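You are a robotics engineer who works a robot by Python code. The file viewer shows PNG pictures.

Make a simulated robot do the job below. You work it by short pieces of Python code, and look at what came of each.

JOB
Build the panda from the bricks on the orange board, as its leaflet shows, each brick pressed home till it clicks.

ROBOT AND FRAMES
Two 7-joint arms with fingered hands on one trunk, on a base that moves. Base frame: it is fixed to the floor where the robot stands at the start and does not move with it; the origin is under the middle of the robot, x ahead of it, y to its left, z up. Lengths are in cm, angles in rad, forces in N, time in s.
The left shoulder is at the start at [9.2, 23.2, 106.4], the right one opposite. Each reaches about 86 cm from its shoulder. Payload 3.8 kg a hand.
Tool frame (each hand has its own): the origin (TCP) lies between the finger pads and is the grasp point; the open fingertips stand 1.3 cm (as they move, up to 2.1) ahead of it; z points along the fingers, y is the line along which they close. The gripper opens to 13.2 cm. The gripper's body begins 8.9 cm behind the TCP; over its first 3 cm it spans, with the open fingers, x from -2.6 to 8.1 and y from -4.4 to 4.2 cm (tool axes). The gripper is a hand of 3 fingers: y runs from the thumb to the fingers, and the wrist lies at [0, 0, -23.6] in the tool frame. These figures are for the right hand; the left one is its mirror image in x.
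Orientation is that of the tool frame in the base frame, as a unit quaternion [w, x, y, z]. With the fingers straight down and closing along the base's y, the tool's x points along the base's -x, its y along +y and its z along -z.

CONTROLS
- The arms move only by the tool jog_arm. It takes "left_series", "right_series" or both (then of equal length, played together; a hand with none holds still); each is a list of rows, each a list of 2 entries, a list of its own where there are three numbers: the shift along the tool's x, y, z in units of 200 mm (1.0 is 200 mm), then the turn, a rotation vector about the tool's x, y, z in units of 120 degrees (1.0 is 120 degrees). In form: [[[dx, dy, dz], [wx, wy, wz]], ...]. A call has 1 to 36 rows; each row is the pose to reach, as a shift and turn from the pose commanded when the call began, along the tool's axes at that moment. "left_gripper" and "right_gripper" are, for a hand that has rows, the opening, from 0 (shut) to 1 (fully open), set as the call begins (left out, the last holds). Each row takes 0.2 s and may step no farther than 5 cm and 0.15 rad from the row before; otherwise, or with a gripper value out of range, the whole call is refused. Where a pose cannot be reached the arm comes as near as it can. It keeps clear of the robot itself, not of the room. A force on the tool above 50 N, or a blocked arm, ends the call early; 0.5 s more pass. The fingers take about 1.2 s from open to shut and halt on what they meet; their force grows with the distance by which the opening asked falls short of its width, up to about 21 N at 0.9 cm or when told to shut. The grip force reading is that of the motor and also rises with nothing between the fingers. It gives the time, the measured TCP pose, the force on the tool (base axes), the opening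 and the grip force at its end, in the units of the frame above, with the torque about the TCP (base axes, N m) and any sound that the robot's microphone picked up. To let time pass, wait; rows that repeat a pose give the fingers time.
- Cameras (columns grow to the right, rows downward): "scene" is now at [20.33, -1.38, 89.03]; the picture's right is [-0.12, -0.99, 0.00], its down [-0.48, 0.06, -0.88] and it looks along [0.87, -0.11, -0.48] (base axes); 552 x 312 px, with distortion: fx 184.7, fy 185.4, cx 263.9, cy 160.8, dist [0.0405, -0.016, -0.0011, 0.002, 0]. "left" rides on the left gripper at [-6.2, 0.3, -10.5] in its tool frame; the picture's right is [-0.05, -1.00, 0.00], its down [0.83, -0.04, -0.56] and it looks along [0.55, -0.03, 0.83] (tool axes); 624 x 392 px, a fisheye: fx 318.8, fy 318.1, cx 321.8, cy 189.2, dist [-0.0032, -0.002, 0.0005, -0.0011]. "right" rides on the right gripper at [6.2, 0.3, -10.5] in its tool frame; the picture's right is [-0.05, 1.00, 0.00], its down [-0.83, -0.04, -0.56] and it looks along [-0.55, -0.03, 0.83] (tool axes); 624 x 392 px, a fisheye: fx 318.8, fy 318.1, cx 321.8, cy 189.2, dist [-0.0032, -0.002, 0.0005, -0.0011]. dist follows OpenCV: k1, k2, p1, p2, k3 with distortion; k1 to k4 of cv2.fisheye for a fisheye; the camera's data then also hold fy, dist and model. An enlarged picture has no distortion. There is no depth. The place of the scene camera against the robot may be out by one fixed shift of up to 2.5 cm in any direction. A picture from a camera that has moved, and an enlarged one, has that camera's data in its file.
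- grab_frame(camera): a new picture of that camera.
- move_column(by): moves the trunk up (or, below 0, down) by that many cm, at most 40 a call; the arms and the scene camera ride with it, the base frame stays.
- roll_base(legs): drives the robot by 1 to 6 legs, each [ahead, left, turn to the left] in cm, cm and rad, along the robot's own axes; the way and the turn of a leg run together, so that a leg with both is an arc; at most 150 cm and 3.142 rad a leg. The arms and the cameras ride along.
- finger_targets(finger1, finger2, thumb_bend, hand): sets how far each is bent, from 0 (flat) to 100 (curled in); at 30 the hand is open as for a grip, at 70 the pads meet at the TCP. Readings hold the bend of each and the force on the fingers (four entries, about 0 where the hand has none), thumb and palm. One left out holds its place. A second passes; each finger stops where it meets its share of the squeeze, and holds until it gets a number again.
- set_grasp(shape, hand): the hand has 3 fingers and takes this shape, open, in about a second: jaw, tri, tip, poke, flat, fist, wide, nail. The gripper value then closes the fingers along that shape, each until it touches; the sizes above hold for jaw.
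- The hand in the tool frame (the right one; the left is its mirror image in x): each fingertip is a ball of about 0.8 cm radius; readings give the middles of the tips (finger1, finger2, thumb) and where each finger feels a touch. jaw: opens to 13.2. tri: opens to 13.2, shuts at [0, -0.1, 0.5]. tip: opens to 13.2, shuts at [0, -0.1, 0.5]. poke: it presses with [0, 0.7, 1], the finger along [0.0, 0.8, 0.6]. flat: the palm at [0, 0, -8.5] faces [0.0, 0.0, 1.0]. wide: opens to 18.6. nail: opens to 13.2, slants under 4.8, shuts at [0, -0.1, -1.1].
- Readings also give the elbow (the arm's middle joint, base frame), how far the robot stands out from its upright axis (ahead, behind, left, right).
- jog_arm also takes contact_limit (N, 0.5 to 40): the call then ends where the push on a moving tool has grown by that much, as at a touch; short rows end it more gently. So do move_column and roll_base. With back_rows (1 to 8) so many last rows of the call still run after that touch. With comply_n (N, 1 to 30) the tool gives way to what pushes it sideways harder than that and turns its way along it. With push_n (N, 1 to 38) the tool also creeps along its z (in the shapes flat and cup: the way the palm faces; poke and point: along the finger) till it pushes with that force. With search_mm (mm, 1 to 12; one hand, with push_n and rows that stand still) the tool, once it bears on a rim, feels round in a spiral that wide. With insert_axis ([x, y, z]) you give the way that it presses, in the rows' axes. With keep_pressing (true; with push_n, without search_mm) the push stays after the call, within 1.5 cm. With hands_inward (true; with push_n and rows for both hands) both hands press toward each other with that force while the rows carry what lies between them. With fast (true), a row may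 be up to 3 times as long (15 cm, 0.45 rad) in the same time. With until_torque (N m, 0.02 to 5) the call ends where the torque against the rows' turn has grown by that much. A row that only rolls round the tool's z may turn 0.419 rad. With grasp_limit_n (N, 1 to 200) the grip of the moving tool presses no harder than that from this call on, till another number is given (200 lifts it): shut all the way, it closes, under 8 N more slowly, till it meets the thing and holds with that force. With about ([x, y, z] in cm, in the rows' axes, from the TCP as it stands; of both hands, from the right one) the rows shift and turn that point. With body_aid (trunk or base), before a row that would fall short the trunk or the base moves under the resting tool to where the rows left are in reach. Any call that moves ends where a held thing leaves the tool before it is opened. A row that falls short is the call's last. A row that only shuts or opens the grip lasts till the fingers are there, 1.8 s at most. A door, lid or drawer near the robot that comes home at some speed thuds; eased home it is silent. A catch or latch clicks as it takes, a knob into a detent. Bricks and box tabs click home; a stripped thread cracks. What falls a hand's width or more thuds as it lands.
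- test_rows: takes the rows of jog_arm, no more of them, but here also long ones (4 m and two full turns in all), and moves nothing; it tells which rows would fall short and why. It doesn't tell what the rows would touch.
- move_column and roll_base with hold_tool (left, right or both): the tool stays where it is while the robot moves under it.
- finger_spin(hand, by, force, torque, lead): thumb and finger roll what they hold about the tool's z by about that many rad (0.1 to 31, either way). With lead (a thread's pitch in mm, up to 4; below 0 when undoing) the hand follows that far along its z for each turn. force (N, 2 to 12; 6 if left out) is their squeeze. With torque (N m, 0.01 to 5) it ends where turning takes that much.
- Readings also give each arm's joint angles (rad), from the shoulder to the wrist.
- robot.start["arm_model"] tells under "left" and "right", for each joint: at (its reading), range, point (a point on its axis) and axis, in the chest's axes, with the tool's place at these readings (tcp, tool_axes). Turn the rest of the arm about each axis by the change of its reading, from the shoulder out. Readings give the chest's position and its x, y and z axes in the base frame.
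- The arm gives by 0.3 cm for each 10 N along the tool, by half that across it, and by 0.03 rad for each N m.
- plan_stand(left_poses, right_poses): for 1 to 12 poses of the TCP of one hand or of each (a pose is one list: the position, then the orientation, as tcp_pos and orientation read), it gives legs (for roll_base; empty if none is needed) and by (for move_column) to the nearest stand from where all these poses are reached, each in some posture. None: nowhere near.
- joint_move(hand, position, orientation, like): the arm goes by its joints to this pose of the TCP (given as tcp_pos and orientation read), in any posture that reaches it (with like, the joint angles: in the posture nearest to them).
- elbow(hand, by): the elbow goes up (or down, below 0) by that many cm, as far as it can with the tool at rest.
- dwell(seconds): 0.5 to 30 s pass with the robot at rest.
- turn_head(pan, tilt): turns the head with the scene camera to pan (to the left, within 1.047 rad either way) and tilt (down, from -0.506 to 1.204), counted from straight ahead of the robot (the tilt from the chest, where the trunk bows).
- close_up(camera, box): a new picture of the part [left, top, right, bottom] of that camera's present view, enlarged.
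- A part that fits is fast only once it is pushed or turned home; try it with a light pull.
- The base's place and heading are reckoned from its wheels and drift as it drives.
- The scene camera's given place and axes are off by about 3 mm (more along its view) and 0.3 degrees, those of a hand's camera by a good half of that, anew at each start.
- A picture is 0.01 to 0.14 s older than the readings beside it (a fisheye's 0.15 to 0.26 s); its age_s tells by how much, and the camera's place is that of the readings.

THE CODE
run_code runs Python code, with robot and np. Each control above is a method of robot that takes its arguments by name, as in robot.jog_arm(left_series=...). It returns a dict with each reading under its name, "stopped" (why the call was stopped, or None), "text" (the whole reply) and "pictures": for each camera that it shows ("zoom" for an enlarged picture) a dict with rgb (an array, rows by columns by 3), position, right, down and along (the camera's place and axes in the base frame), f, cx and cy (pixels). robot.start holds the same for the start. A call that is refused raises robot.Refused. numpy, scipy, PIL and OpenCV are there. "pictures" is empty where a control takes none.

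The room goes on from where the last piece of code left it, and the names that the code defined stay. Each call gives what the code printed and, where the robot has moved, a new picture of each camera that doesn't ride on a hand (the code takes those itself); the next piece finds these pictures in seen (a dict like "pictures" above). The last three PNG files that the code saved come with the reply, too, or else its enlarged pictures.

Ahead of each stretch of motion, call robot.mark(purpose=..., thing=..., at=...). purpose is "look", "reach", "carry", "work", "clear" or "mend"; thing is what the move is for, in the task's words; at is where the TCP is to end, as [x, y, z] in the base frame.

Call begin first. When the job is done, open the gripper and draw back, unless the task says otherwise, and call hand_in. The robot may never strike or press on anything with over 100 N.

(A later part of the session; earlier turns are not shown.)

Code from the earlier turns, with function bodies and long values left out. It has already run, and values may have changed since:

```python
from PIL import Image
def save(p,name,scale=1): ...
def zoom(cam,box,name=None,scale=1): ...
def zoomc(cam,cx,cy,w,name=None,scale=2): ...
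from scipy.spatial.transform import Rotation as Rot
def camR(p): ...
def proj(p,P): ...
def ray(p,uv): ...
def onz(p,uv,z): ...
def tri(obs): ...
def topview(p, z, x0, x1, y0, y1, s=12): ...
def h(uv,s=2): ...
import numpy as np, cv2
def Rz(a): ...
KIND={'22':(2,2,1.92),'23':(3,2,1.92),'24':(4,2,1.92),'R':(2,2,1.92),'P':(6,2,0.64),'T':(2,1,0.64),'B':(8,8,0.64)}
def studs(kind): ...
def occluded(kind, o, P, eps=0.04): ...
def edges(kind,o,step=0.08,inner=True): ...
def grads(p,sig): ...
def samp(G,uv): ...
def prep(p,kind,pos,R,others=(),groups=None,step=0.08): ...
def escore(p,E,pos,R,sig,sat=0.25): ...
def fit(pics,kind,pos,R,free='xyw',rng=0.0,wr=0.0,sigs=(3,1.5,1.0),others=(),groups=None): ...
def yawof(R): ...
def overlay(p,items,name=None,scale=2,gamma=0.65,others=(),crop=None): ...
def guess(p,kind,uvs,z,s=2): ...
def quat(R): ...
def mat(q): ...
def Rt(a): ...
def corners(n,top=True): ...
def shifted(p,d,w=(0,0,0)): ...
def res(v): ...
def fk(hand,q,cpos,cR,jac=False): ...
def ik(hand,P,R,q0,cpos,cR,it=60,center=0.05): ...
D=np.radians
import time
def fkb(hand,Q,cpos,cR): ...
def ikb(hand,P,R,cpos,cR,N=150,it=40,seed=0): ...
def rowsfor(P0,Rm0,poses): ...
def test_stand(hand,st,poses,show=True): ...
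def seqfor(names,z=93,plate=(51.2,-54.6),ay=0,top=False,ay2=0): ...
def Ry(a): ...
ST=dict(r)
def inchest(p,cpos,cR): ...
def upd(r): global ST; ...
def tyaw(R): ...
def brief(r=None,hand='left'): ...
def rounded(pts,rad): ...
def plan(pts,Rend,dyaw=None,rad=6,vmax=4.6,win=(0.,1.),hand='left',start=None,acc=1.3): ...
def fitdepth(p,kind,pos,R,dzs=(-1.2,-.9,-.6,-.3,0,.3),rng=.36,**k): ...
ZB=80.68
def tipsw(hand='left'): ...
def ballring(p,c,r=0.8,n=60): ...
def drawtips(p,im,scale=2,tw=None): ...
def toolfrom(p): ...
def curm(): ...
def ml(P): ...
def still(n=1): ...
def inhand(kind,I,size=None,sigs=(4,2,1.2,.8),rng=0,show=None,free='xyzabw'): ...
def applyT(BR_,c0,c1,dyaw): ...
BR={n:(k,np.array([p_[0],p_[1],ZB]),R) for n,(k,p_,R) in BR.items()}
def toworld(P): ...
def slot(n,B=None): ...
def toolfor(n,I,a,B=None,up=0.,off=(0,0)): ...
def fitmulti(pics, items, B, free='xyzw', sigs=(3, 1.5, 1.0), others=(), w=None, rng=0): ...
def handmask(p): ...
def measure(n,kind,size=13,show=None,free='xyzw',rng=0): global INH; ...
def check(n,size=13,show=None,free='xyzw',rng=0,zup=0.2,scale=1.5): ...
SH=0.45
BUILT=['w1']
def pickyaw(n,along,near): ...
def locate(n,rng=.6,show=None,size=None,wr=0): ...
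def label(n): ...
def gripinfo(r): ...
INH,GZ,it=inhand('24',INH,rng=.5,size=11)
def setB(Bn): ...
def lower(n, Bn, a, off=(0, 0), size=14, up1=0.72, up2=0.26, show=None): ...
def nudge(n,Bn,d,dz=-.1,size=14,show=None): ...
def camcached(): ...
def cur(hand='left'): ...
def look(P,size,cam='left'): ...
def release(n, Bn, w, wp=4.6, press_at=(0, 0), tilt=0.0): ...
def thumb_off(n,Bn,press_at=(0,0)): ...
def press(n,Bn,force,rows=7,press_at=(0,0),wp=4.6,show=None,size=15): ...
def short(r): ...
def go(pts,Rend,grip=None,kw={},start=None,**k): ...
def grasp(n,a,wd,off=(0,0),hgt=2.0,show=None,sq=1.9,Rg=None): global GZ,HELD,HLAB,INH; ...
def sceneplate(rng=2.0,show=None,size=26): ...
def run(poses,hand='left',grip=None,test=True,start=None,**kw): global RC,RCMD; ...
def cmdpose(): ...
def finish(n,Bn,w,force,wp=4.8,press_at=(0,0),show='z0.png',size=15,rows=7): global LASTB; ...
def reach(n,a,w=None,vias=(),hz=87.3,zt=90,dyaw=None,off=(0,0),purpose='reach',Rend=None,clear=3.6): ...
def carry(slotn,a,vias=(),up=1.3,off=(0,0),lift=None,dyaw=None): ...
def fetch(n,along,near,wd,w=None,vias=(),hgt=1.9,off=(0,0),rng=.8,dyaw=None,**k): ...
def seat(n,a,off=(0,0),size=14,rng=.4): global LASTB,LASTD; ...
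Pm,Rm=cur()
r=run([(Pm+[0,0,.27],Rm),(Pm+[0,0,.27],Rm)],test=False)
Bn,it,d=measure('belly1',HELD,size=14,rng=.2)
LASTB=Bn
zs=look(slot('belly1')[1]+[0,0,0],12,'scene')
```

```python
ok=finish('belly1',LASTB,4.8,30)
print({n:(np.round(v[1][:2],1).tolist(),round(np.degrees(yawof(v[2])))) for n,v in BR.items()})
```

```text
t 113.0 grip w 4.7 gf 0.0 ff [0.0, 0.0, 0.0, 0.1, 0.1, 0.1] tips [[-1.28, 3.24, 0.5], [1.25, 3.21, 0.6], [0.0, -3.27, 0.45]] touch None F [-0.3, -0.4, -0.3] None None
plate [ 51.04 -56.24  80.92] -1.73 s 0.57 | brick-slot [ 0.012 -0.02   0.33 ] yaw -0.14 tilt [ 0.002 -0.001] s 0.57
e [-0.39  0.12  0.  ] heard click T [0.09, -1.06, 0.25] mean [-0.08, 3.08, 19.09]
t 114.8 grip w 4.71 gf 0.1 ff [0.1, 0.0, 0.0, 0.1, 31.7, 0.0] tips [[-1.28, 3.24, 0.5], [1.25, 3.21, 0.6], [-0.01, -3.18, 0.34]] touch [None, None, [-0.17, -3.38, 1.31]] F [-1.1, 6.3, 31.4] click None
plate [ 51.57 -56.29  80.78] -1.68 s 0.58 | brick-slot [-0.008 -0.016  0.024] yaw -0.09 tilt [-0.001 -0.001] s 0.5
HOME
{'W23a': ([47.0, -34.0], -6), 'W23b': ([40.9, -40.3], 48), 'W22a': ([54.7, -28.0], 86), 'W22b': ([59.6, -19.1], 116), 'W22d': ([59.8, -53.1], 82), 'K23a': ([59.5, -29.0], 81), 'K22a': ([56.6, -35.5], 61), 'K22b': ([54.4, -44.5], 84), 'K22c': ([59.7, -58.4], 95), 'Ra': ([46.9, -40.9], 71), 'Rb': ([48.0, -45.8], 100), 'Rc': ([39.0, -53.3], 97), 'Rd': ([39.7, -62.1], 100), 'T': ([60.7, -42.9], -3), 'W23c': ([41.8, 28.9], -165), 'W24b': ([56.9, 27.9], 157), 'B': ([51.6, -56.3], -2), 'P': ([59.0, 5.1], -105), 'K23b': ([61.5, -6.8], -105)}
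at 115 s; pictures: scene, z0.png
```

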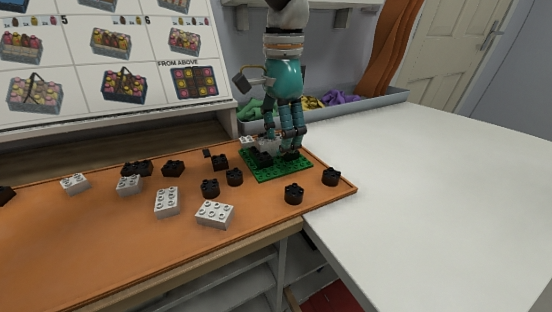

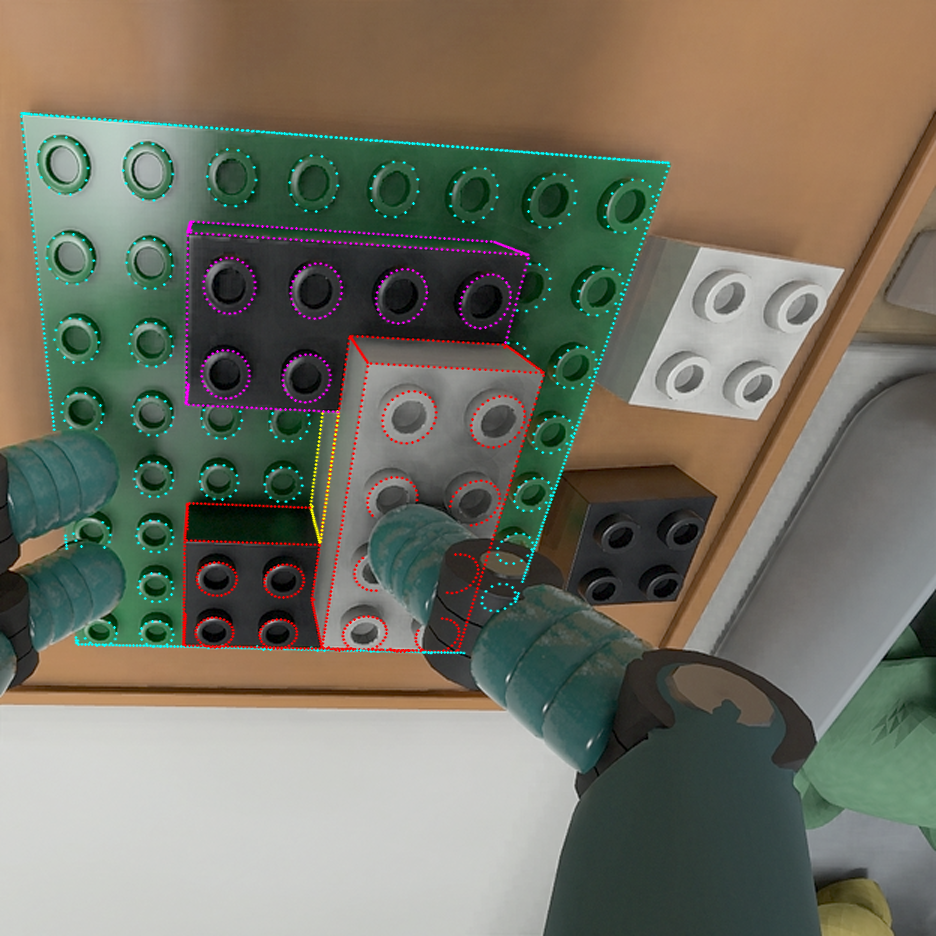

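```python
_run=run
def run(poses,hold=2,**k):
    return _run(list(poses)+[poses[-1]]*hold,**k)
def reach(n,a,w=None,vias=(),hz=87.3,zt=90,dyaw=None,off=(0,0),purpose='reach',Rend=None,clear=3.6):
    k,pos,R=BR[n]; st=cmdpose(); Pm=st[0]; robot.mark(purpose=purpose,thing=label(n),at=ml(pos+[0,0,2]))
    pos=pos+[off[0],off[1],0]; z0=max(zt,Pm[2]+clear+1.5); far=np.linalg.norm((pos-Pm)[:2])>25
    pts=[[Pm[0],Pm[1],z0]]+[[v[0],v[1],v[2] if len(v)>2 else (z0+zt)/2+1] for v in vias]+[[pos[0],pos[1],zt if far else z0],[pos[0],pos[1],hz]]
    Ltot=rounded([Pm]+pts,2)[1][-1]
    poses=plan(pts,Rt(a) if Rend is None else Rend,dyaw=dyaw,rad=[z0-Pm[2]-2.8]+[25]*len(vias)+[4 if far else 3],win=(3./Ltot,1-1./Ltot),start=st,acc=1.2)
    if w is None: r=run(poses,start=st,hold=1)
    else:
        i=min(j for j,(P,R) in enumerate(poses) if P[2]>Pm[2]+2.6)+1
        r=run(poses[:i],start=st,hold=0)
        if r and not r['stopped']: r=run(poses[i:],start=poses[i-1],grip=w/13.2,hold=1)
    if r: short(r)
    return r
def release(n,Bn,w,wp=4.8,press_at=(0,0),tilt=0.0):
    Pm,Rm=cur(); k,ps,Rs=slot(n,Bn); H=KIND[k][2]+(0 if k=='T' else SH)
    Rp=Rt(tyaw(Rm))@Rot.from_rotvec([tilt,0,0]).as_matrix()
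    c=ps+Bn[2]@np.array([press_at[0],press_at[1],0])+[0,0,H+.3+.85+.5]; Pp=c-Rp@np.array([0,-(wp/2+.9),.4])
    robot.mark(purpose='work',thing='press '+HLAB+' home',at=ml(Pp-[0,0,1]))
    f=max(0,ST['left_contact_force'][2])*.03; up=Pp[2]-Pm[2]+f
    poses=[(Pm+[0,0,f*.7],Rm),(Pm+[0,0,f+.1],Rm),(Pm+[0,0,f+.1+.35*(up-f)],Rm),(Pm+[0,0,up-.2],Rm)]
    P1=poses[-1][0]; Pq=Pp+[0,0,f]; p2=[(P1+(Pq-P1)*t+[0,0,.3*(1-t)],Rp) for t in(.3,.75,1)]
    if abs(w-wp)>.05:
        r=run(poses,grip=w/13.2,hold=0); r=run(p2,start=poses[-1],grip=wp/13.2,hold=1)
    else: r=run(poses+p2,grip=w/13.2,hold=1)
    print('released w',r['left_width'],'F',r['left_contact_force']); return Rp
def press(n,Bn,force,rows=7,press_at=(0,0),wp=4.8,show=None,size=15):
    k,ps,Rs=slot(n,Bn); Pm,Rm=cur(); t=Pm+Rm@np.array([0,-(wp/2+.9),.4]); e=ps+Bn[2]@np.array([press_at[0],press_at[1],0])-t; e[2]=0
    row=rowsfor(Pm,Rm,[(Pm+e,Rm)]); row2=rowsfor(Pm,Rm,[(Pm+e+[0,LATC*force,0],Rm)])
    r=upd(robot.jog_arm(left_series=row*3+row2*(rows-3),push_n=force)); print('t',r['time_s'],'e',np.round(e,2),'heard',r.get('heard'),'F',r['left_contact_force'],'ff',r['left_finger forces'],r['stopped'])
    setB(Bn); return r,check(n,size=size,zup=.08,rng=.2,show=show)
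LATC=0.004
def nudge(n,Bn,d,dz=0,size=14,show=None):
    Pm,Rm=cur(); dv=Bn[2]@np.array([-d[0],-d[1],0]); f=max(0,ST['left_contact_force'][2])*.03
    r=run([(Pm+dv*.5+[0,0,f+.05],Rm),(Pm+dv+[0,0,f+.05],Rm),(Pm+dv+[0,0,f-max(0,d[2]-.3)],Rm)],test=False); print('nudge F',r['left_contact_force'])
    setB(Bn); return measure(n,HELD,size=size,show=show,rng=.1)
def roundyaw(n,a_place,near):
    y=D(a_place)+yawof(BR[n][2])-yawof(BR['B'][2]); return y+np.pi/2*np.round((D(near)-y)/(np.pi/2))
r=reach('Rc',roundyaw('Rc',0,10))
if r and not r.get('heard'):
    s=locate('Rc',rng=.6,wr=.07,show='z1.png')
    zrim=look(np.array([36.3,-64.3,81]),8); save(zrim,'z0.png',1.4); zrs=look(np.array([36.3,-64.3,81]),14,'scene'); save(zrs,'z2.png',2)
```

```text
t 118.3 P [38.63, -53.25, 86.76] q [1.78, 0.53, -1.64, 1.61, -1.5, 1.21, 0.55] F [0.5, -0.4, 0.0] w 4.71 gf 0.0
Rc [ 39.   -53.4   80.71] moved [-0.02 -0.08  0.03] yaw 96.3 s 0.57
at 118 s; pictures: scene, z1.png, z0.png, z2.png
```

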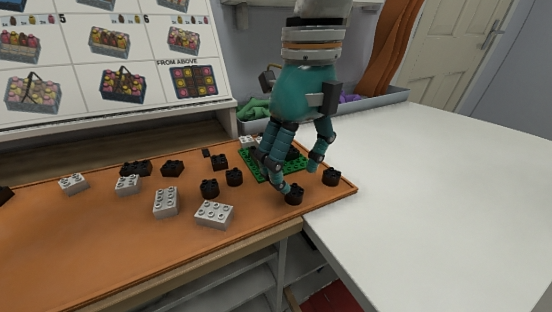

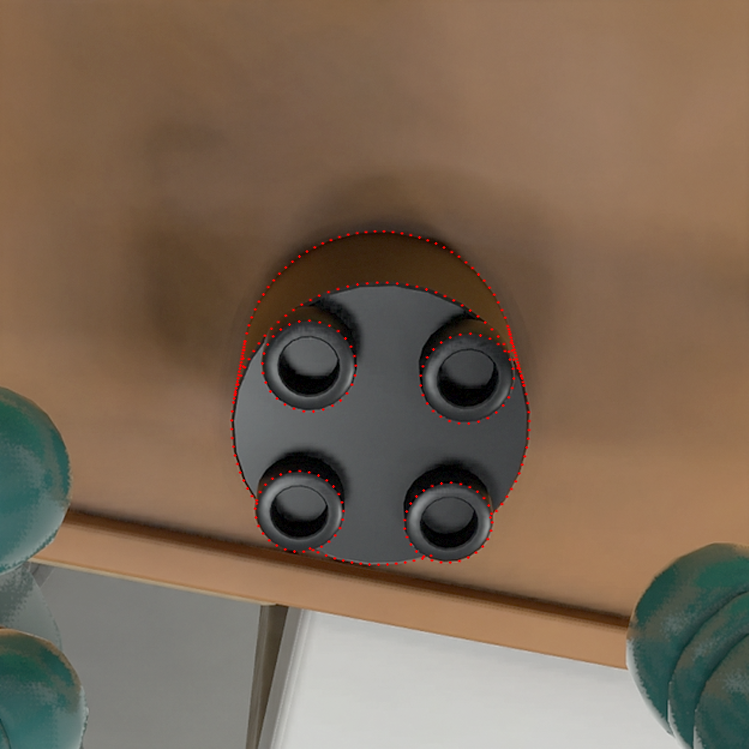

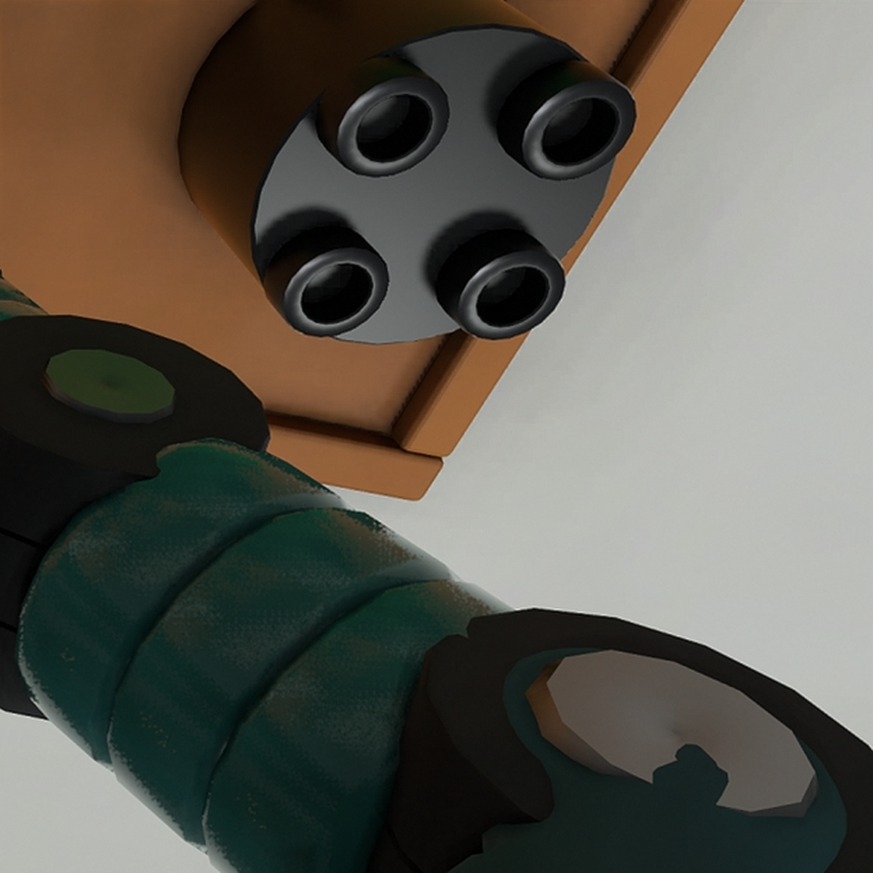

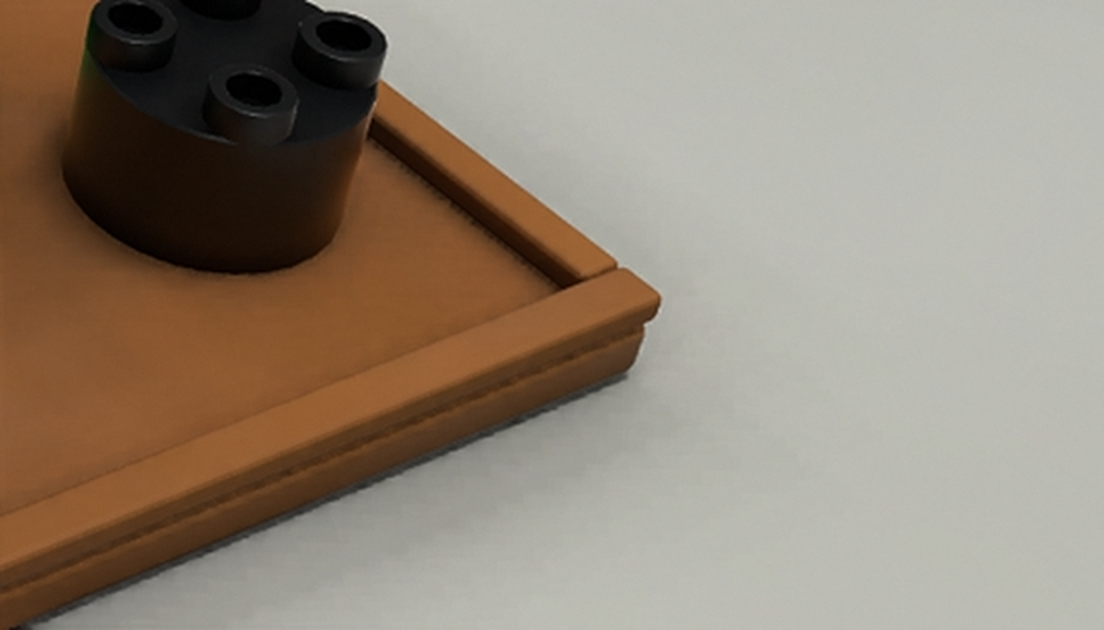

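```python
ok=grasp('Rc',roundyaw('Rc',0,10),2.7,hgt=1.85,show='z1.png',off=(0,.15)); print(ok)
if ok:
    del BR['Rc']; r=carry('footL',0,up=1.2,off=(-.6,0)); gripinfo(r)
    Bn,it,d=measure('footL',HELD,show='z0.png',rng=.4,size=14)
```

```text
t 120.8 grip w 1.78 gf 21.2 ff [10.8, 12.1, 0.1, 0.1, 18.5, 0.0] tips [[-1.21, 1.45, 0.48], [1.17, 1.56, 0.45], [-0.05, -1.63, 0.32]] touch [[-0.96, 1.46, 0.62], [1.0, 1.52, 0.51], [0.03, -1.27, 0.35]] F [0.6, -0.4, 0.3] None None
in tool [0.047 0.115 1.879] axis [-0.0013  0.0648] yaw 93.33 s 0.44
True
t 123.1 P [49.53, -53.31, 86.25] q [1.73, 0.51, -1.63, 1.23, -1.41, 1.31, 0.05] F [0.2, -0.2, 0.5] w 1.79 gf 20.4
t 123.1 grip w 1.79 gf 20.4 ff [11.0, 12.5, 0.0, 0.0, 18.8, 0.0] tips [[-1.21, 1.45, 0.48], [1.17, 1.56, 0.45], [-0.05, -1.63, 0.32]] touch [[-1.03, 1.44, 0.66], [0.94, 1.52, 0.47], [0.01, -1.25, 0.28]] F [0.2, -0.2, 0.5] None None
in tool [0.13  0.081 1.952] axis [-0.0043  0.0845] yaw 93.72 s 0.46
plate [ 51.46 -56.38  80.65] -1.78 s 0.59 | brick-slot [-0.585  0.007  0.94 ] yaw -0.25 tilt [0.002 0.02 ]
at 123 s; pictures: scene, z1.png, z0.png
```

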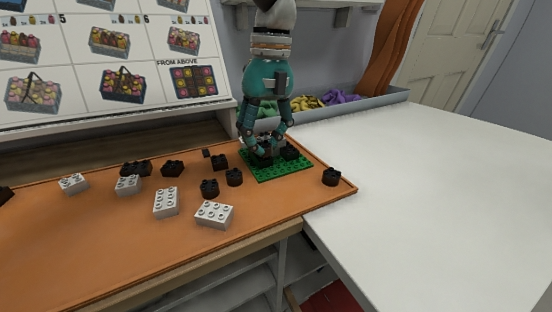

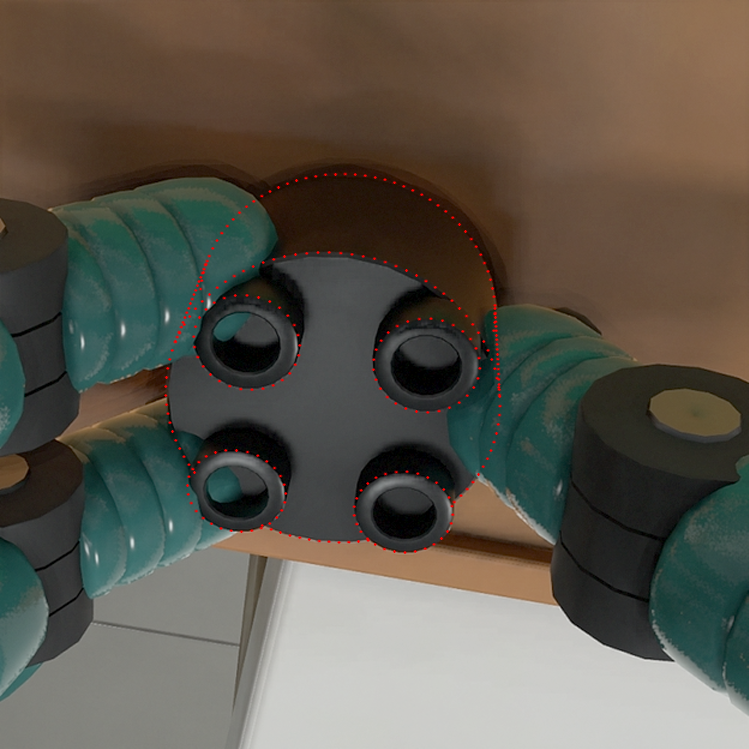

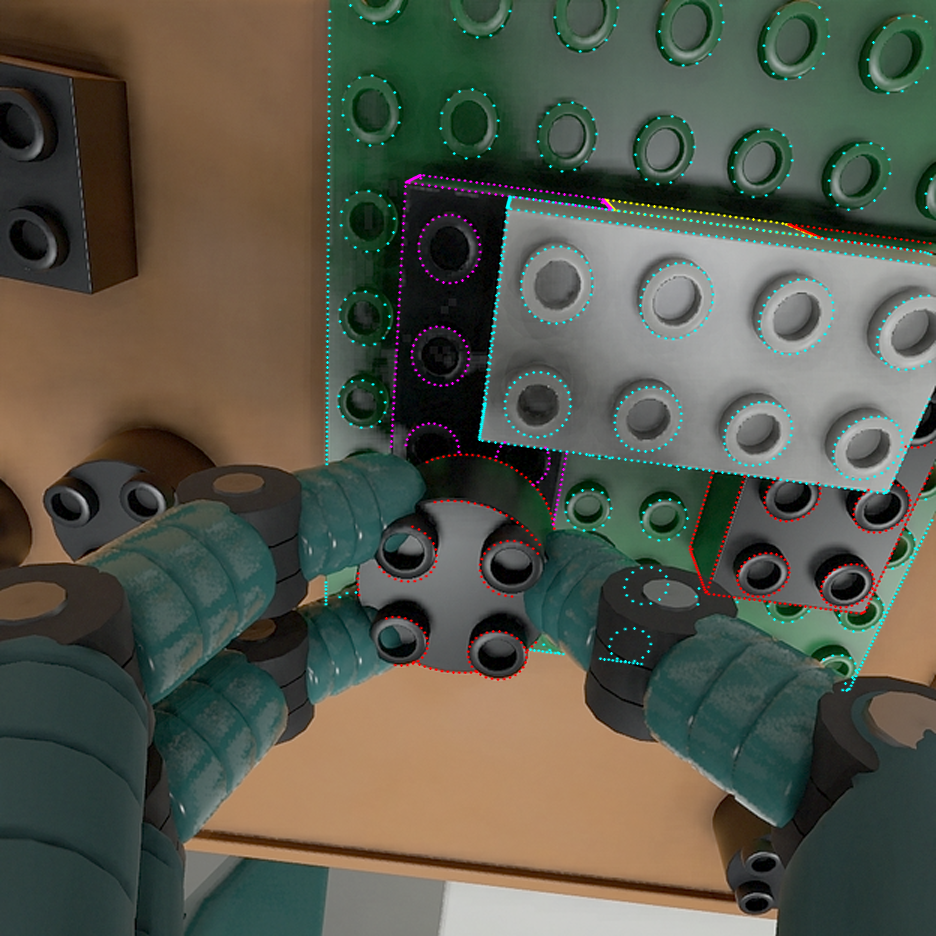

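```python
def inhand(kind,I,size=None,sigs=(4,2,1.2,.8),rng=0,free='xyzabw'):
    Pm,Rm=cur(); size=size or (KIND[kind][0]*1.6+3.6)
    z=handmask(look(Pm+Rm@I[0]+[0,0,KIND[kind][2]*.8],size))
    pb,Rb,s=fit([z],kind,Pm+Rm@I[0],Rm@I[1],free=free,sigs=sigs,rng=rng)
    J=(Rm.T@(pb-Pm),Rm.T@Rb); print('in tool',np.round(J[0],2),'axis',np.round(J[1][:2,2],3),'yaw',round(np.degrees(np.arctan2(J[1][1,0],J[1][0,0])),1),'s',round(s,2))
    return J,z,(kind,pb,Rb)
def setdown(n,Bn,a,off=(0,0),size=14,show='z0.png',up2=.3):
    Pm,Rm=cur(); P2,R2=toolfor(n,INH,D(a),B=Bn,up=0); o=Bn[2]@np.array([off[0],off[1],0]); u=Pm[2]-P2[2]
    poses=[(P2+o+.4*(Pm-P2-o)*[1,1,0]+[0,0,max(.85,.3*u+.6)],R2)] if np.linalg.norm((Pm-P2-o)[:2])>.3 or u>1.5 else []
    poses+=[(P2+o+[0,0,.8],R2),(P2+[0,0,.68],R2),(P2+[0,0,.5],R2),(P2+[0,0,up2],R2)]
    r=run(poses); print('set down F',r['left_contact_force'])
    setB(Bn); return measure(n,HELD,size=size,show=show,rng=.1)
def engaged(d): return max(abs(d[0]),abs(d[1]))<.07 and d[2]<.39
def seat(n,a,off=(0,0),size=14,rng=.4):
    global LASTB,LASTD
    if ST['left_grip_force']<3: print('LOST'); return False
    Bn,it,d=measure(n,HELD,show='z0.png',rng=rng,size=size); LASTB=Bn
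    if np.abs(d[:2]).max()>1.6: print('TOO FAR OFF'); return False
    Bn,it,d=setdown(n,Bn,a,off=off,size=size); LASTB,LASTD=Bn,d
    if not engaged(d) and d[2]<.7 and np.abs(d[:2]).max()<.4:
        Bn,it,d=nudge(n,Bn,d,size=size,show='z0.png'); LASTB,LASTD=Bn,d
    return engaged(d)
print(seat('footL',0,off=(-.15,0),rng=.1))
```

```text
in tool [0.13 0.08 1.96] axis [-0.004  0.088] yaw 93.4 s 0.57
plate [ 51.46 -56.38  80.65] -1.78 s 0.59 | brick-slot [-0.588  0.004  0.932] yaw 0.08 tilt [0.002 0.024]
set down F [0.1, 0.7, 1.1]
in tool [0.17 0.08 1.98] axis [-0.014  0.09 ] yaw 93.4 s 0.53
plate [ 51.54 -56.14  80.63] -2.16 s 0.58 | brick-slot [-0.103 -0.016  0.227] yaw 0.41 tilt [0.012 0.005]
nudge F [-1.0, -0.5, -0.9]
in tool [0.17 0.08 1.98] axis [-0.014  0.091] yaw 93.5 s 0.52
plate [ 51.63 -56.23  80.8 ] -2.0 s 0.57 | brick-slot [-0.101 -0.018  0.224] yaw 0.26 tilt [0.011 0.007]
False
at 126 s; pictures: scene, z0.png
```

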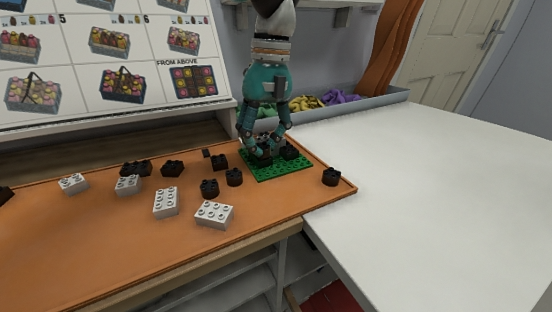

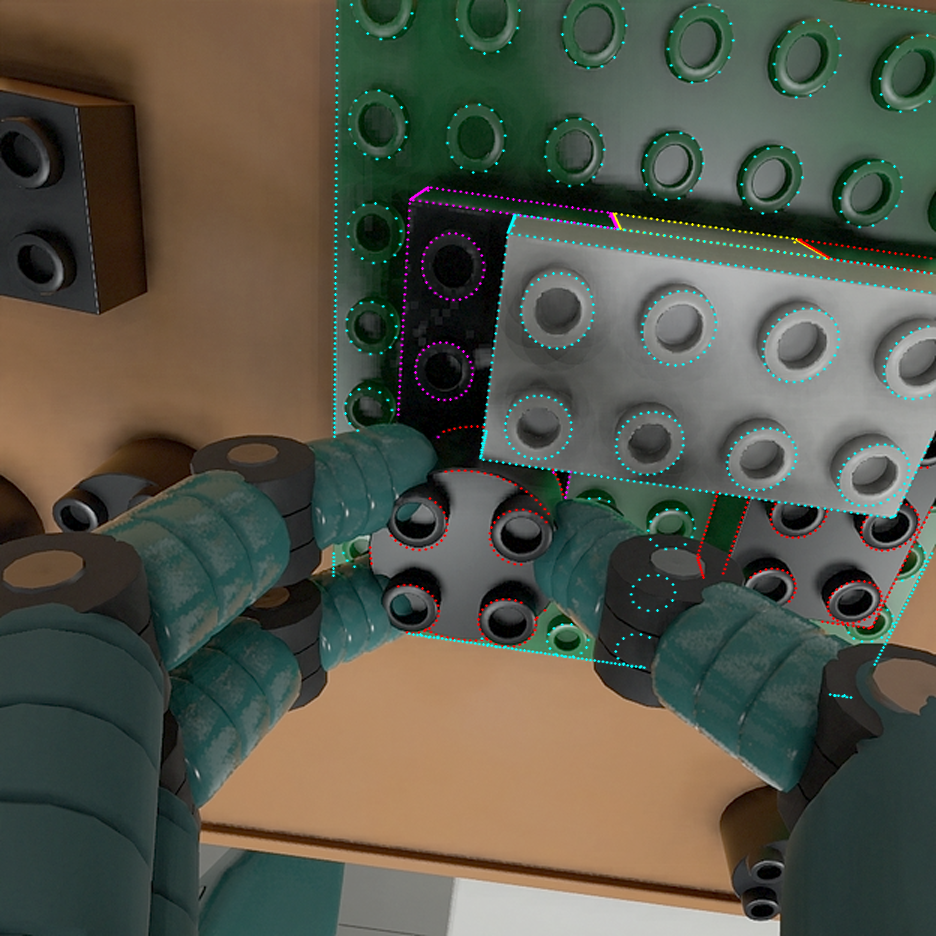

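```python
def engaged(d): return (max(abs(d[0]),abs(d[1]))<.07 and d[2]<.38) or (max(abs(d[0]),abs(d[1]))<.13 and d[2]<.33)
def finish(n,Bn,w,force,wp=4.8,press_at=(0,0),show='z0.png',size=15,rows=7):
    global LASTB
    setB(Bn); Rp=release(n,Bn,w,wp=wp,press_at=press_at)
    Bn,it,d=check(n,size=size,zup=.15,rng=.3,show=show); LASTB=Bn
    if max(abs(d[0]),abs(d[1]))>.12 or d[2]>.42 or np.abs(it[2][:2,2]).max()>.08: print('NOT ON THE STUDS'); setB(Bn); return False
    r,(Bn,it,d)=press(n,Bn,force,press_at=press_at,wp=wp,show=show,size=size,rows=rows); setB(Bn); LASTB=Bn
    ok='click' in str(r.get('heard')) and 'pop' not in str(r.get('heard')) and abs(d[2])<.15
    if ok and n not in BUILT: BUILT.append(n)
    print('HOME' if ok else 'NOT HOME'); return ok
ok=finish('footL',LASTB,4.8,18,rows=6)
```

```text
released w 4.78 F [0.7, 0.1, -0.3]
plate [ 51.46 -56.21  80.84] -2.04 s 0.63 | brick-slot [-0.041 -0.013  0.327] yaw 0.14 tilt [ 0.021 -0.006] s 0.49
t 130.3 e [-0.1   0.04  0.  ] heard None F [0.0, 2.4, 17.4] ff [0.1, 0.0, 0.0, 0.0, 20.1, 0.0] None
plate [ 51.63 -56.3   80.75] -2.09 s 0.63 | brick-slot [-0.002  0.039  0.084] yaw -0.18 tilt [-0.012 -0.073] s 0.45
NOT HOME
at 130 s; pictures: scene, z0.png
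```

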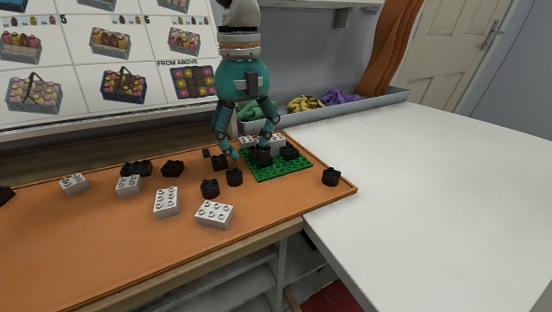

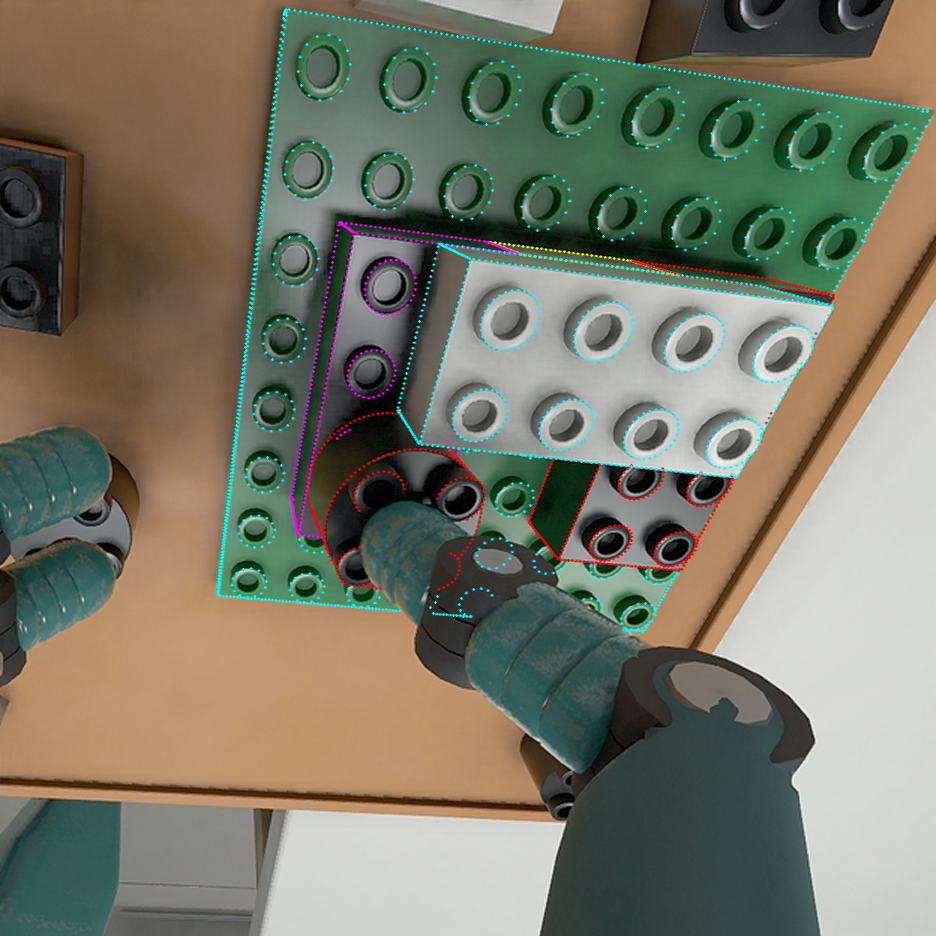

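```python
print(ST.get('left_touch'),ST['left_fingertips'][2])
Pm,Rm=cur(); row=rowsfor(Pm,Rm,[(Pm+[0,.2,0],Rm)])
r=upd(robot.jog_arm(left_series=row*4,push_n=26)); print(r.get('heard'),r['left_contact_force'],r.get('left_touch'))
Bn,it,d=check('footL',size=13,zup=.08,rng=.2,show='z0.png'); setB(Bn)
```

```text
[None, None, [0.12, -3.55, 1.2]] [0.05, -3.08, 0.36]
click [-1.0, 6.2, 26.7] [None, None, [0.07, -3.65, 1.15]]
plate [ 51.6  -56.37  80.76] -1.96 s 0.63 | brick-slot [0.025 0.037 0.006] yaw 0.09 tilt [-0.014 -0.011] s 0.44
at 132 s; pictures: scene, z0.png
```

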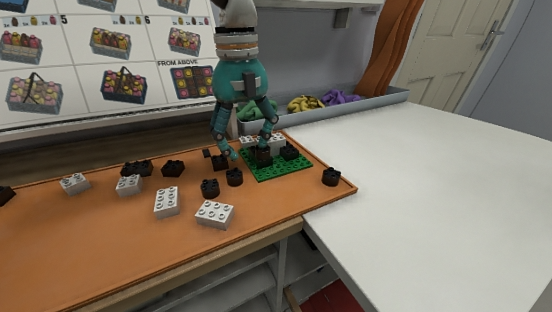

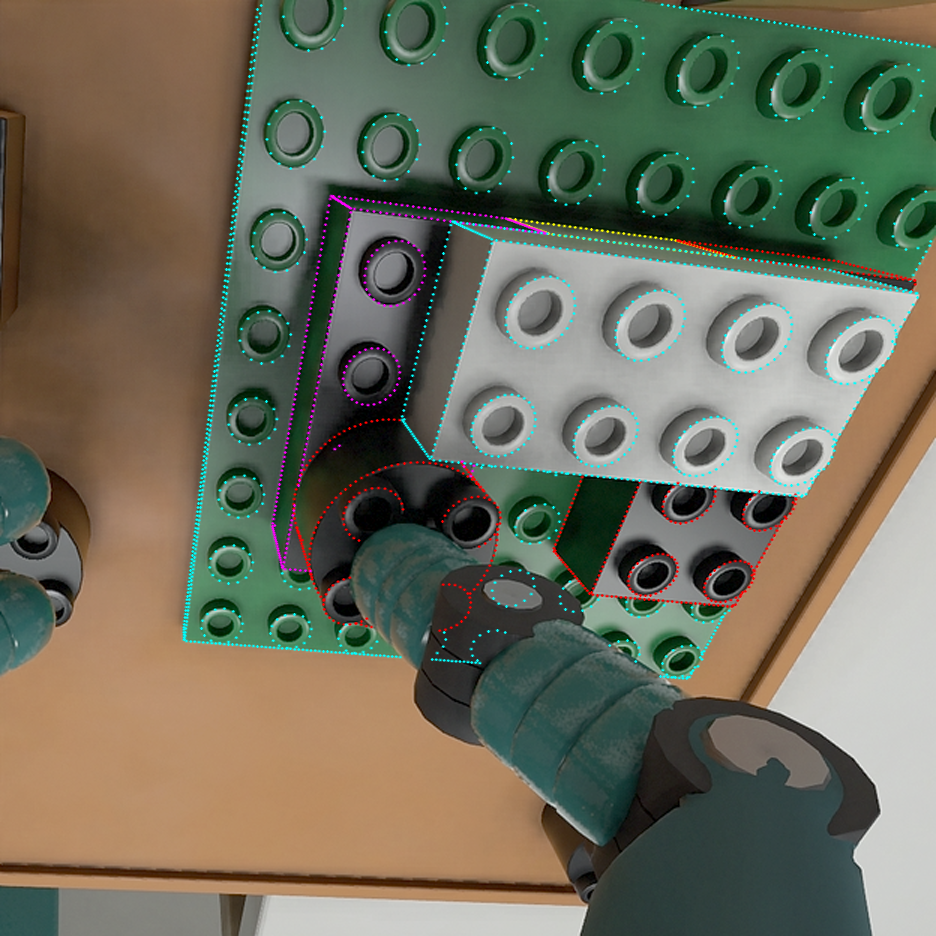

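```python
BUILT.append('footL')
def press(n,Bn,force,rows=7,press_at=(0,0),wp=4.8,show=None,size=15):
    k,ps,Rs=slot(n,Bn); Pm,Rm=cur(); t=Pm+Rm@np.array([0,-(wp/2+1.05),.4]); e=ps+Bn[2]@np.array([press_at[0],press_at[1],0])-t; e[2]=0
    s=np.array(LAT)*force; fr=[0,0,.35,.75]+[1]*(rows-4)
    r=upd(robot.jog_arm(left_series=rowsfor(Pm,Rm,[(Pm+e+s*f,Rm) for f in fr]),push_n=force))
    print('t',r['time_s'],'e',np.round(e,2),'heard',r.get('heard'),'F',r['left_contact_force'],'mean',r.get('left_mean force'),'ff',r['left_finger forces'],'touch',r.get('left_touch'),r['stopped'])
    setB(Bn); return r,check(n,size=size,zup=.08,rng=.2,show=show)
LAT=[-.005,.022,0]
def release(n,Bn,w,wp=4.8,press_at=(0,0),tilt=0.0):
    Pm,Rm=cur(); k,ps,Rs=slot(n,Bn); H=KIND[k][2]+(0 if k=='T' else SH)
    Rp=Rt(tyaw(Rm))@Rot.from_rotvec([tilt,0,0]).as_matrix()
    c=ps+Bn[2]@np.array([press_at[0],press_at[1],0])+[0,0,H+.3+.85+.45]; Pp=c-Rp@np.array([0,-(wp/2+1.05),.4])
    robot.mark(purpose='work',thing='press '+HLAB+' home',at=ml(Pp-[0,0,1]))
    f=max(0,ST['left_contact_force'][2])*.03; up=Pp[2]-Pm[2]+f
    poses=[(Pm+[0,0,f*.7],Rm),(Pm+[0,0,f+.1],Rm),(Pm+[0,0,f+.1+.35*(up-f)],Rm),(Pm+[0,0,up-.1],Rm)]
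    P1=poses[-1][0]; Pq=Pp+[0,0,f]; p2=[(P1+(Pq-P1)*t+[0,0,.35*(1-t)],Rp) for t in(.3,.75,1)]
    if abs(w-wp)>.05:
        r=run(poses,grip=w/13.2,hold=0); r=run(p2,start=poses[-1],grip=wp/13.2,hold=1)
    else: r=run(poses+p2,grip=w/13.2,hold=1)
    print('released w',r['left_width'],'F',r['left_contact_force']); return Rp
r=reach('Rd',roundyaw('Rd',45,55))
if r and not r.get('heard') and locate('Rd',rng=.5,wr=.07,show='z1.png')>.45:
    ok=grasp('Rd',roundyaw('Rd',45,55),2.9,hgt=1.95,show='z1.png',off=(0,.15))
    if ok:
        del BR['Rd']; r=carry('footR',45,up=1.2,off=(-.6,0))
        if r and not r['stopped']: print(seat('footR',45,off=(-.15,0)))
```

```text
t 134.3 P [39.58, -61.68, 86.88] q [1.8, 0.27, -1.62, 1.16, -1.4, 1.27, 1.19] F [-1.0, 0.3, 1.0] w 4.91 gf 0.1
Rd [ 39.76 -62.38  80.17] moved [ 0.09 -0.25 -0.51] yaw 99.7 s 0.56
t 136.0 P [39.92, -62.59, 82.47] q [1.73, 0.2, -1.65, 1.04, -1.43, 1.21, 1.15] F [2.2, 0.6, 15.4] w 4.42 gf 0.0
touch before closing
at 136 s; pictures: scene, z1.png
```

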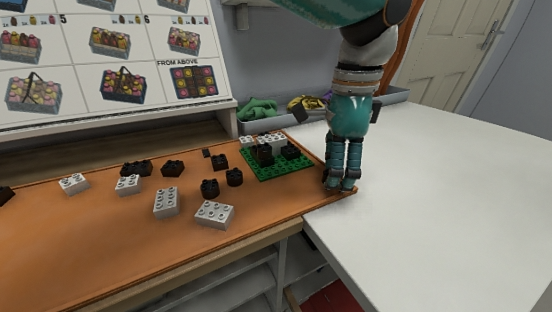

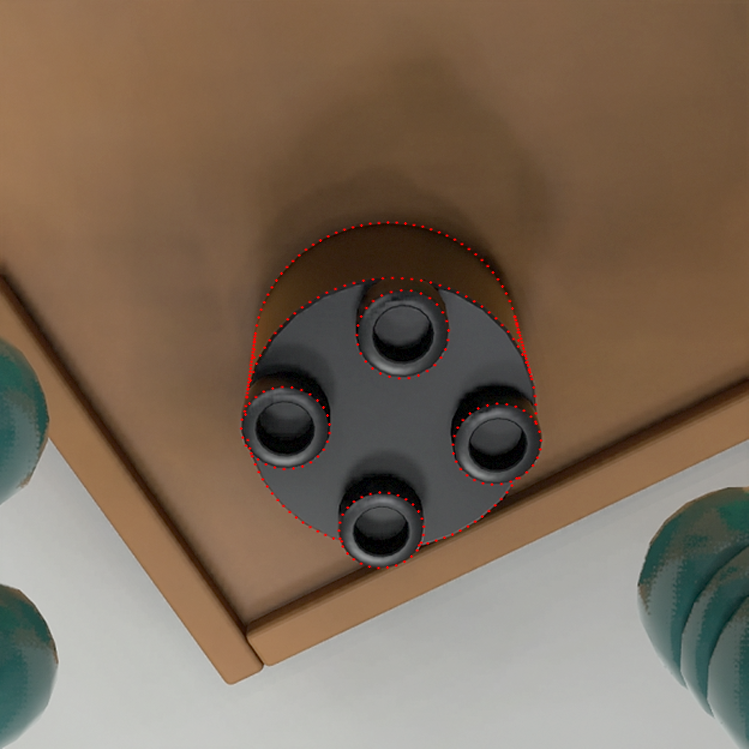

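```python
robot.mark(purpose='mend',thing='black round brick',at=ml(cur()[0]+[0,0,.2]))
Pm,Rm=cur(); r=run([(Pm+[0,0,.65],Rm)],test=False); short(r)
def locate(n,rng=.6,show=None,size=None,wr=0):
    k,pos,R=BR[n]; pos=np.array([pos[0],pos[1],ZB]); z=handmask(look(pos+[0,0,1.2],size or KIND[k][0]*1.6+4.5)); oth=[v for m,v in BR.items() if m not in(n,'B') and np.linalg.norm(v[1]-pos)<9]
    a=fit([z],k,pos,R,rng=rng,wr=wr,sigs=(5,3),others=oth); a=fit([z],k,a[0],a[1],free='xyzw',sigs=(3,1.5,.8),others=oth)
    print(n,np.round(a[0],2),'moved',np.round(a[0]-pos,2),'yaw',round(np.degrees(yawof(a[1])),1),'s',round(a[2],2)); BR[n]=(k,a[0],a[1])
    if show: Image.fromarray(overlay(z,[BR[n]],scale=1.2)).save(show)
    return a[2] if abs(a[0][2]-ZB)<.33 else 0
locate('Rd',rng=.4,wr=.07,show='z1.png'); Pm,Rm=cur(); print(Rm.T@(BR['Rd'][1]-Pm))
```

```text
t 137.0 P [39.86, -62.5, 82.64] q [1.74, 0.2, -1.65, 1.05, -1.43, 1.22, 1.16] F [0.7, 0.1, -0.1] w 4.82 gf 0.0
Rd [ 39.92 -62.27  80.72] moved [0.16 0.12 0.04] yaw 99.9 s 0.54
[-0.18464784  0.06000482  1.94330524]
at 137 s; pictures: scene, z1.png
```

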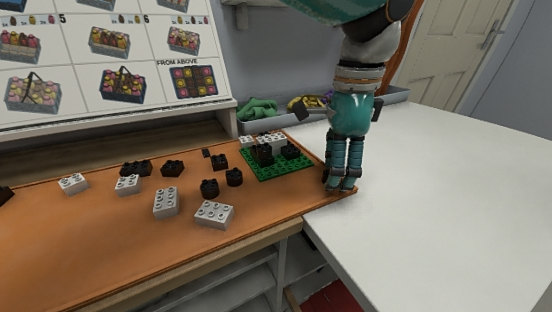

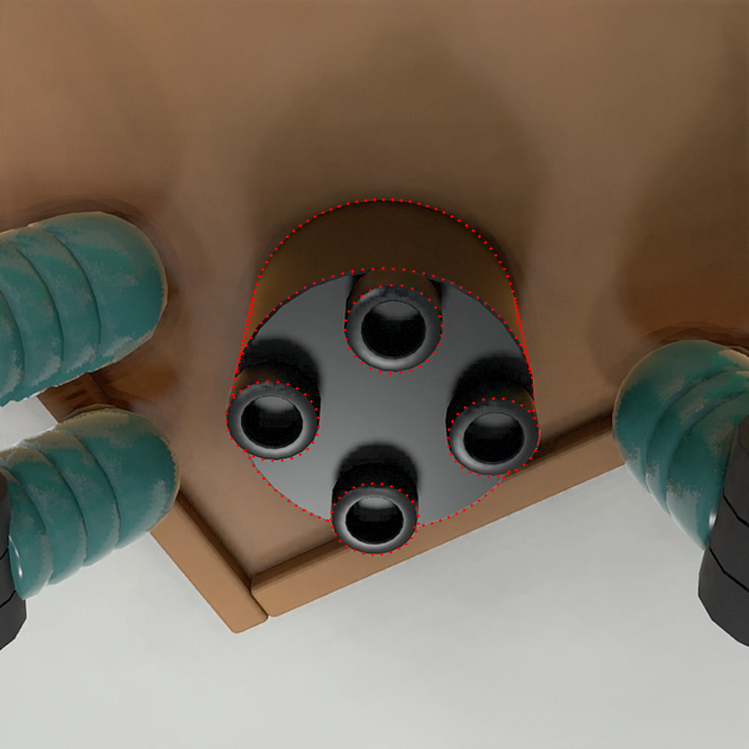

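```python
def reach(n,a,w=None,vias=(),hz=87.5,zt=90,dyaw=None,off=(0,0),purpose='reach',Rend=None,clear=3.6):
    k,pos,R=BR[n]; st=cmdpose(); Pm=st[0]; robot.mark(purpose=purpose,thing=label(n),at=ml(pos+[0,0,2]))
    pos=pos+[off[0],off[1],0]; z0=max(zt,Pm[2]+clear+1.5); far=np.linalg.norm((pos-Pm)[:2])>25
    pts=[[Pm[0],Pm[1],z0]]+[[v[0],v[1],v[2] if len(v)>2 else (z0+zt)/2+1] for v in vias]+[[pos[0],pos[1],zt if far else z0],[pos[0],pos[1],hz]]
    Ltot=rounded([Pm]+pts,2)[1][-1]
    poses=plan(pts,Rt(a) if Rend is None else Rend,dyaw=dyaw,rad=[z0-Pm[2]-2.8]+[25]*len(vias)+[4 if far else 3],win=(3./Ltot,1-1./Ltot),start=st,acc=1.2)
    if w is None: r=run(poses,start=st)
    else:
        i=min(j for j,(P,R) in enumerate(poses) if P[2]>Pm[2]+2.6)+1
        r=run(poses[:i],start=st,hold=0)
        if r and not r['stopped']: r=run(poses[i:],start=poses[i-1],grip=w/13.2)
    if r: short(r)
    return r
robot.mark(purpose='reach',thing='black round brick',at=ml(cur()[0]))
r=upd(robot.jog_arm(left_series=[[[-.15/20,0,0],[0,0,0]]]*5,left_gripper=1.0/13.2)); gripinfo(r)
Pm,Rm=cur(); k,pos,R=BR['Rd']; INH,GZ,it=inhand('R',(np.array([0,.1,1.94]),Rm.T@R),rng=.24); HELD='R'
if r['left_grip_force']>6:
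    del BR['Rd']; r=carry('footR',45,up=1.2,off=(-.6,0))
    if r and not r['stopped']: print(seat('footR',45,off=(-.15,0)))
```

```text
t 138.1 grip w 1.96 gf 21.2 ff [10.3, 11.5, 0.0, 0.0, 16.9, 0.1] tips [[-1.22, 1.46, 0.38], [1.2, 1.53, 0.45], [0.04, -1.53, 0.32]] touch [[-0.98, 1.42, 0.53], [1.05, 1.51, 0.44], [0.0, -1.34, 0.36]] F [-0.3, -0.1, -1.2] None None
in tool [-0.05  0.12  1.74] axis [0.018 0.068] yaw 139.7 s 0.51
t 140.5 P [49.47, -59.68, 86.25] q [1.72, 0.26, -1.57, 0.76, -1.33, 1.38, 0.63] F [-0.1, -0.2, 0.1] w 1.91 gf 21.3
in tool [0.07 0.12 1.8 ] axis [0.022 0.066] yaw 139.1 s 0.53
plate [ 51.49 -56.73  80.78] -1.52 s 0.6 | brick-slot [-0.67   0.106  1.028] yaw 0.0 tilt [-0.001 -0.008]
set down F [0.1, 0.5, 3.0]
in tool [0.07 0.13 1.78] axis [0.014 0.065] yaw 139.2 s 0.5
plate [ 51.66 -56.57  80.75] -1.56 s 0.61 | brick-slot [-0.108  0.177  0.351] yaw -0.03 tilt [-0.001  0.011]
nudge F [0.5, -0.7, -0.2]
in tool [0.07 0.12 1.8 ] axis [0.02  0.069] yaw 139.2 s 0.51
plate [ 51.61 -56.56  80.79] -1.83 s 0.61 | brick-slot [-0.041 -0.033  0.328] yaw 0.27 tilt [-0.008  0.008]
True
at 143 s; pictures: scene, z0.png
```

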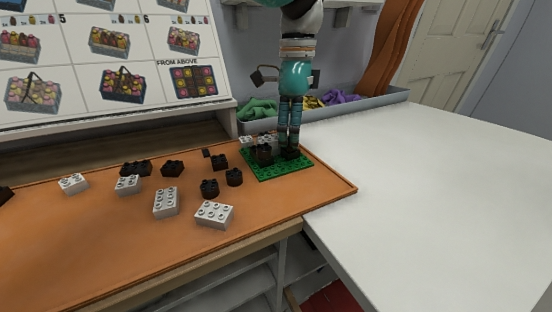

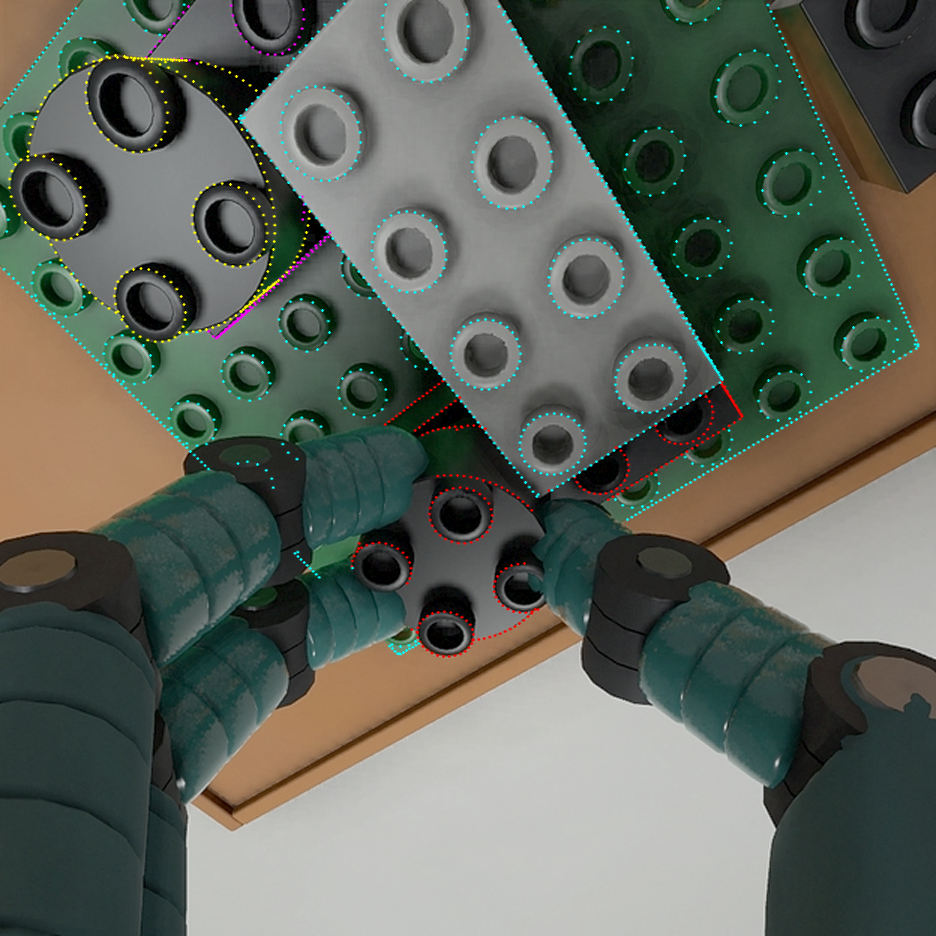

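```python
ok=finish('footR',LASTB,4.8,25,rows=7)
```

```text
released w 4.86 F [0.1, 0.3, 0.1]
plate [ 51.6  -56.61  80.82] -1.98 s 0.6 | brick-slot [-0.003 -0.054  0.317] yaw 0.0 tilt [0.001 0.007] s 0.48
t 147.5 e [-0.1   0.08  0.  ] heard click F [-0.2, -2.2, 25.1] mean [0.2, -2.31, 23.86] ff [0.1, 0.0, 0.2, 0.1, 26.3, 0.0] touch [None, None, [-0.34, -3.77, 1.29]] None
plate [ 51.57 -56.69  80.89] -1.93 s 0.6 | brick-slot [ 0.    -0.016 -0.058] yaw -0.06 tilt [-0.004 -0.005] s 0.45
HOME
at 148 s; pictures: scene, z0.png
```

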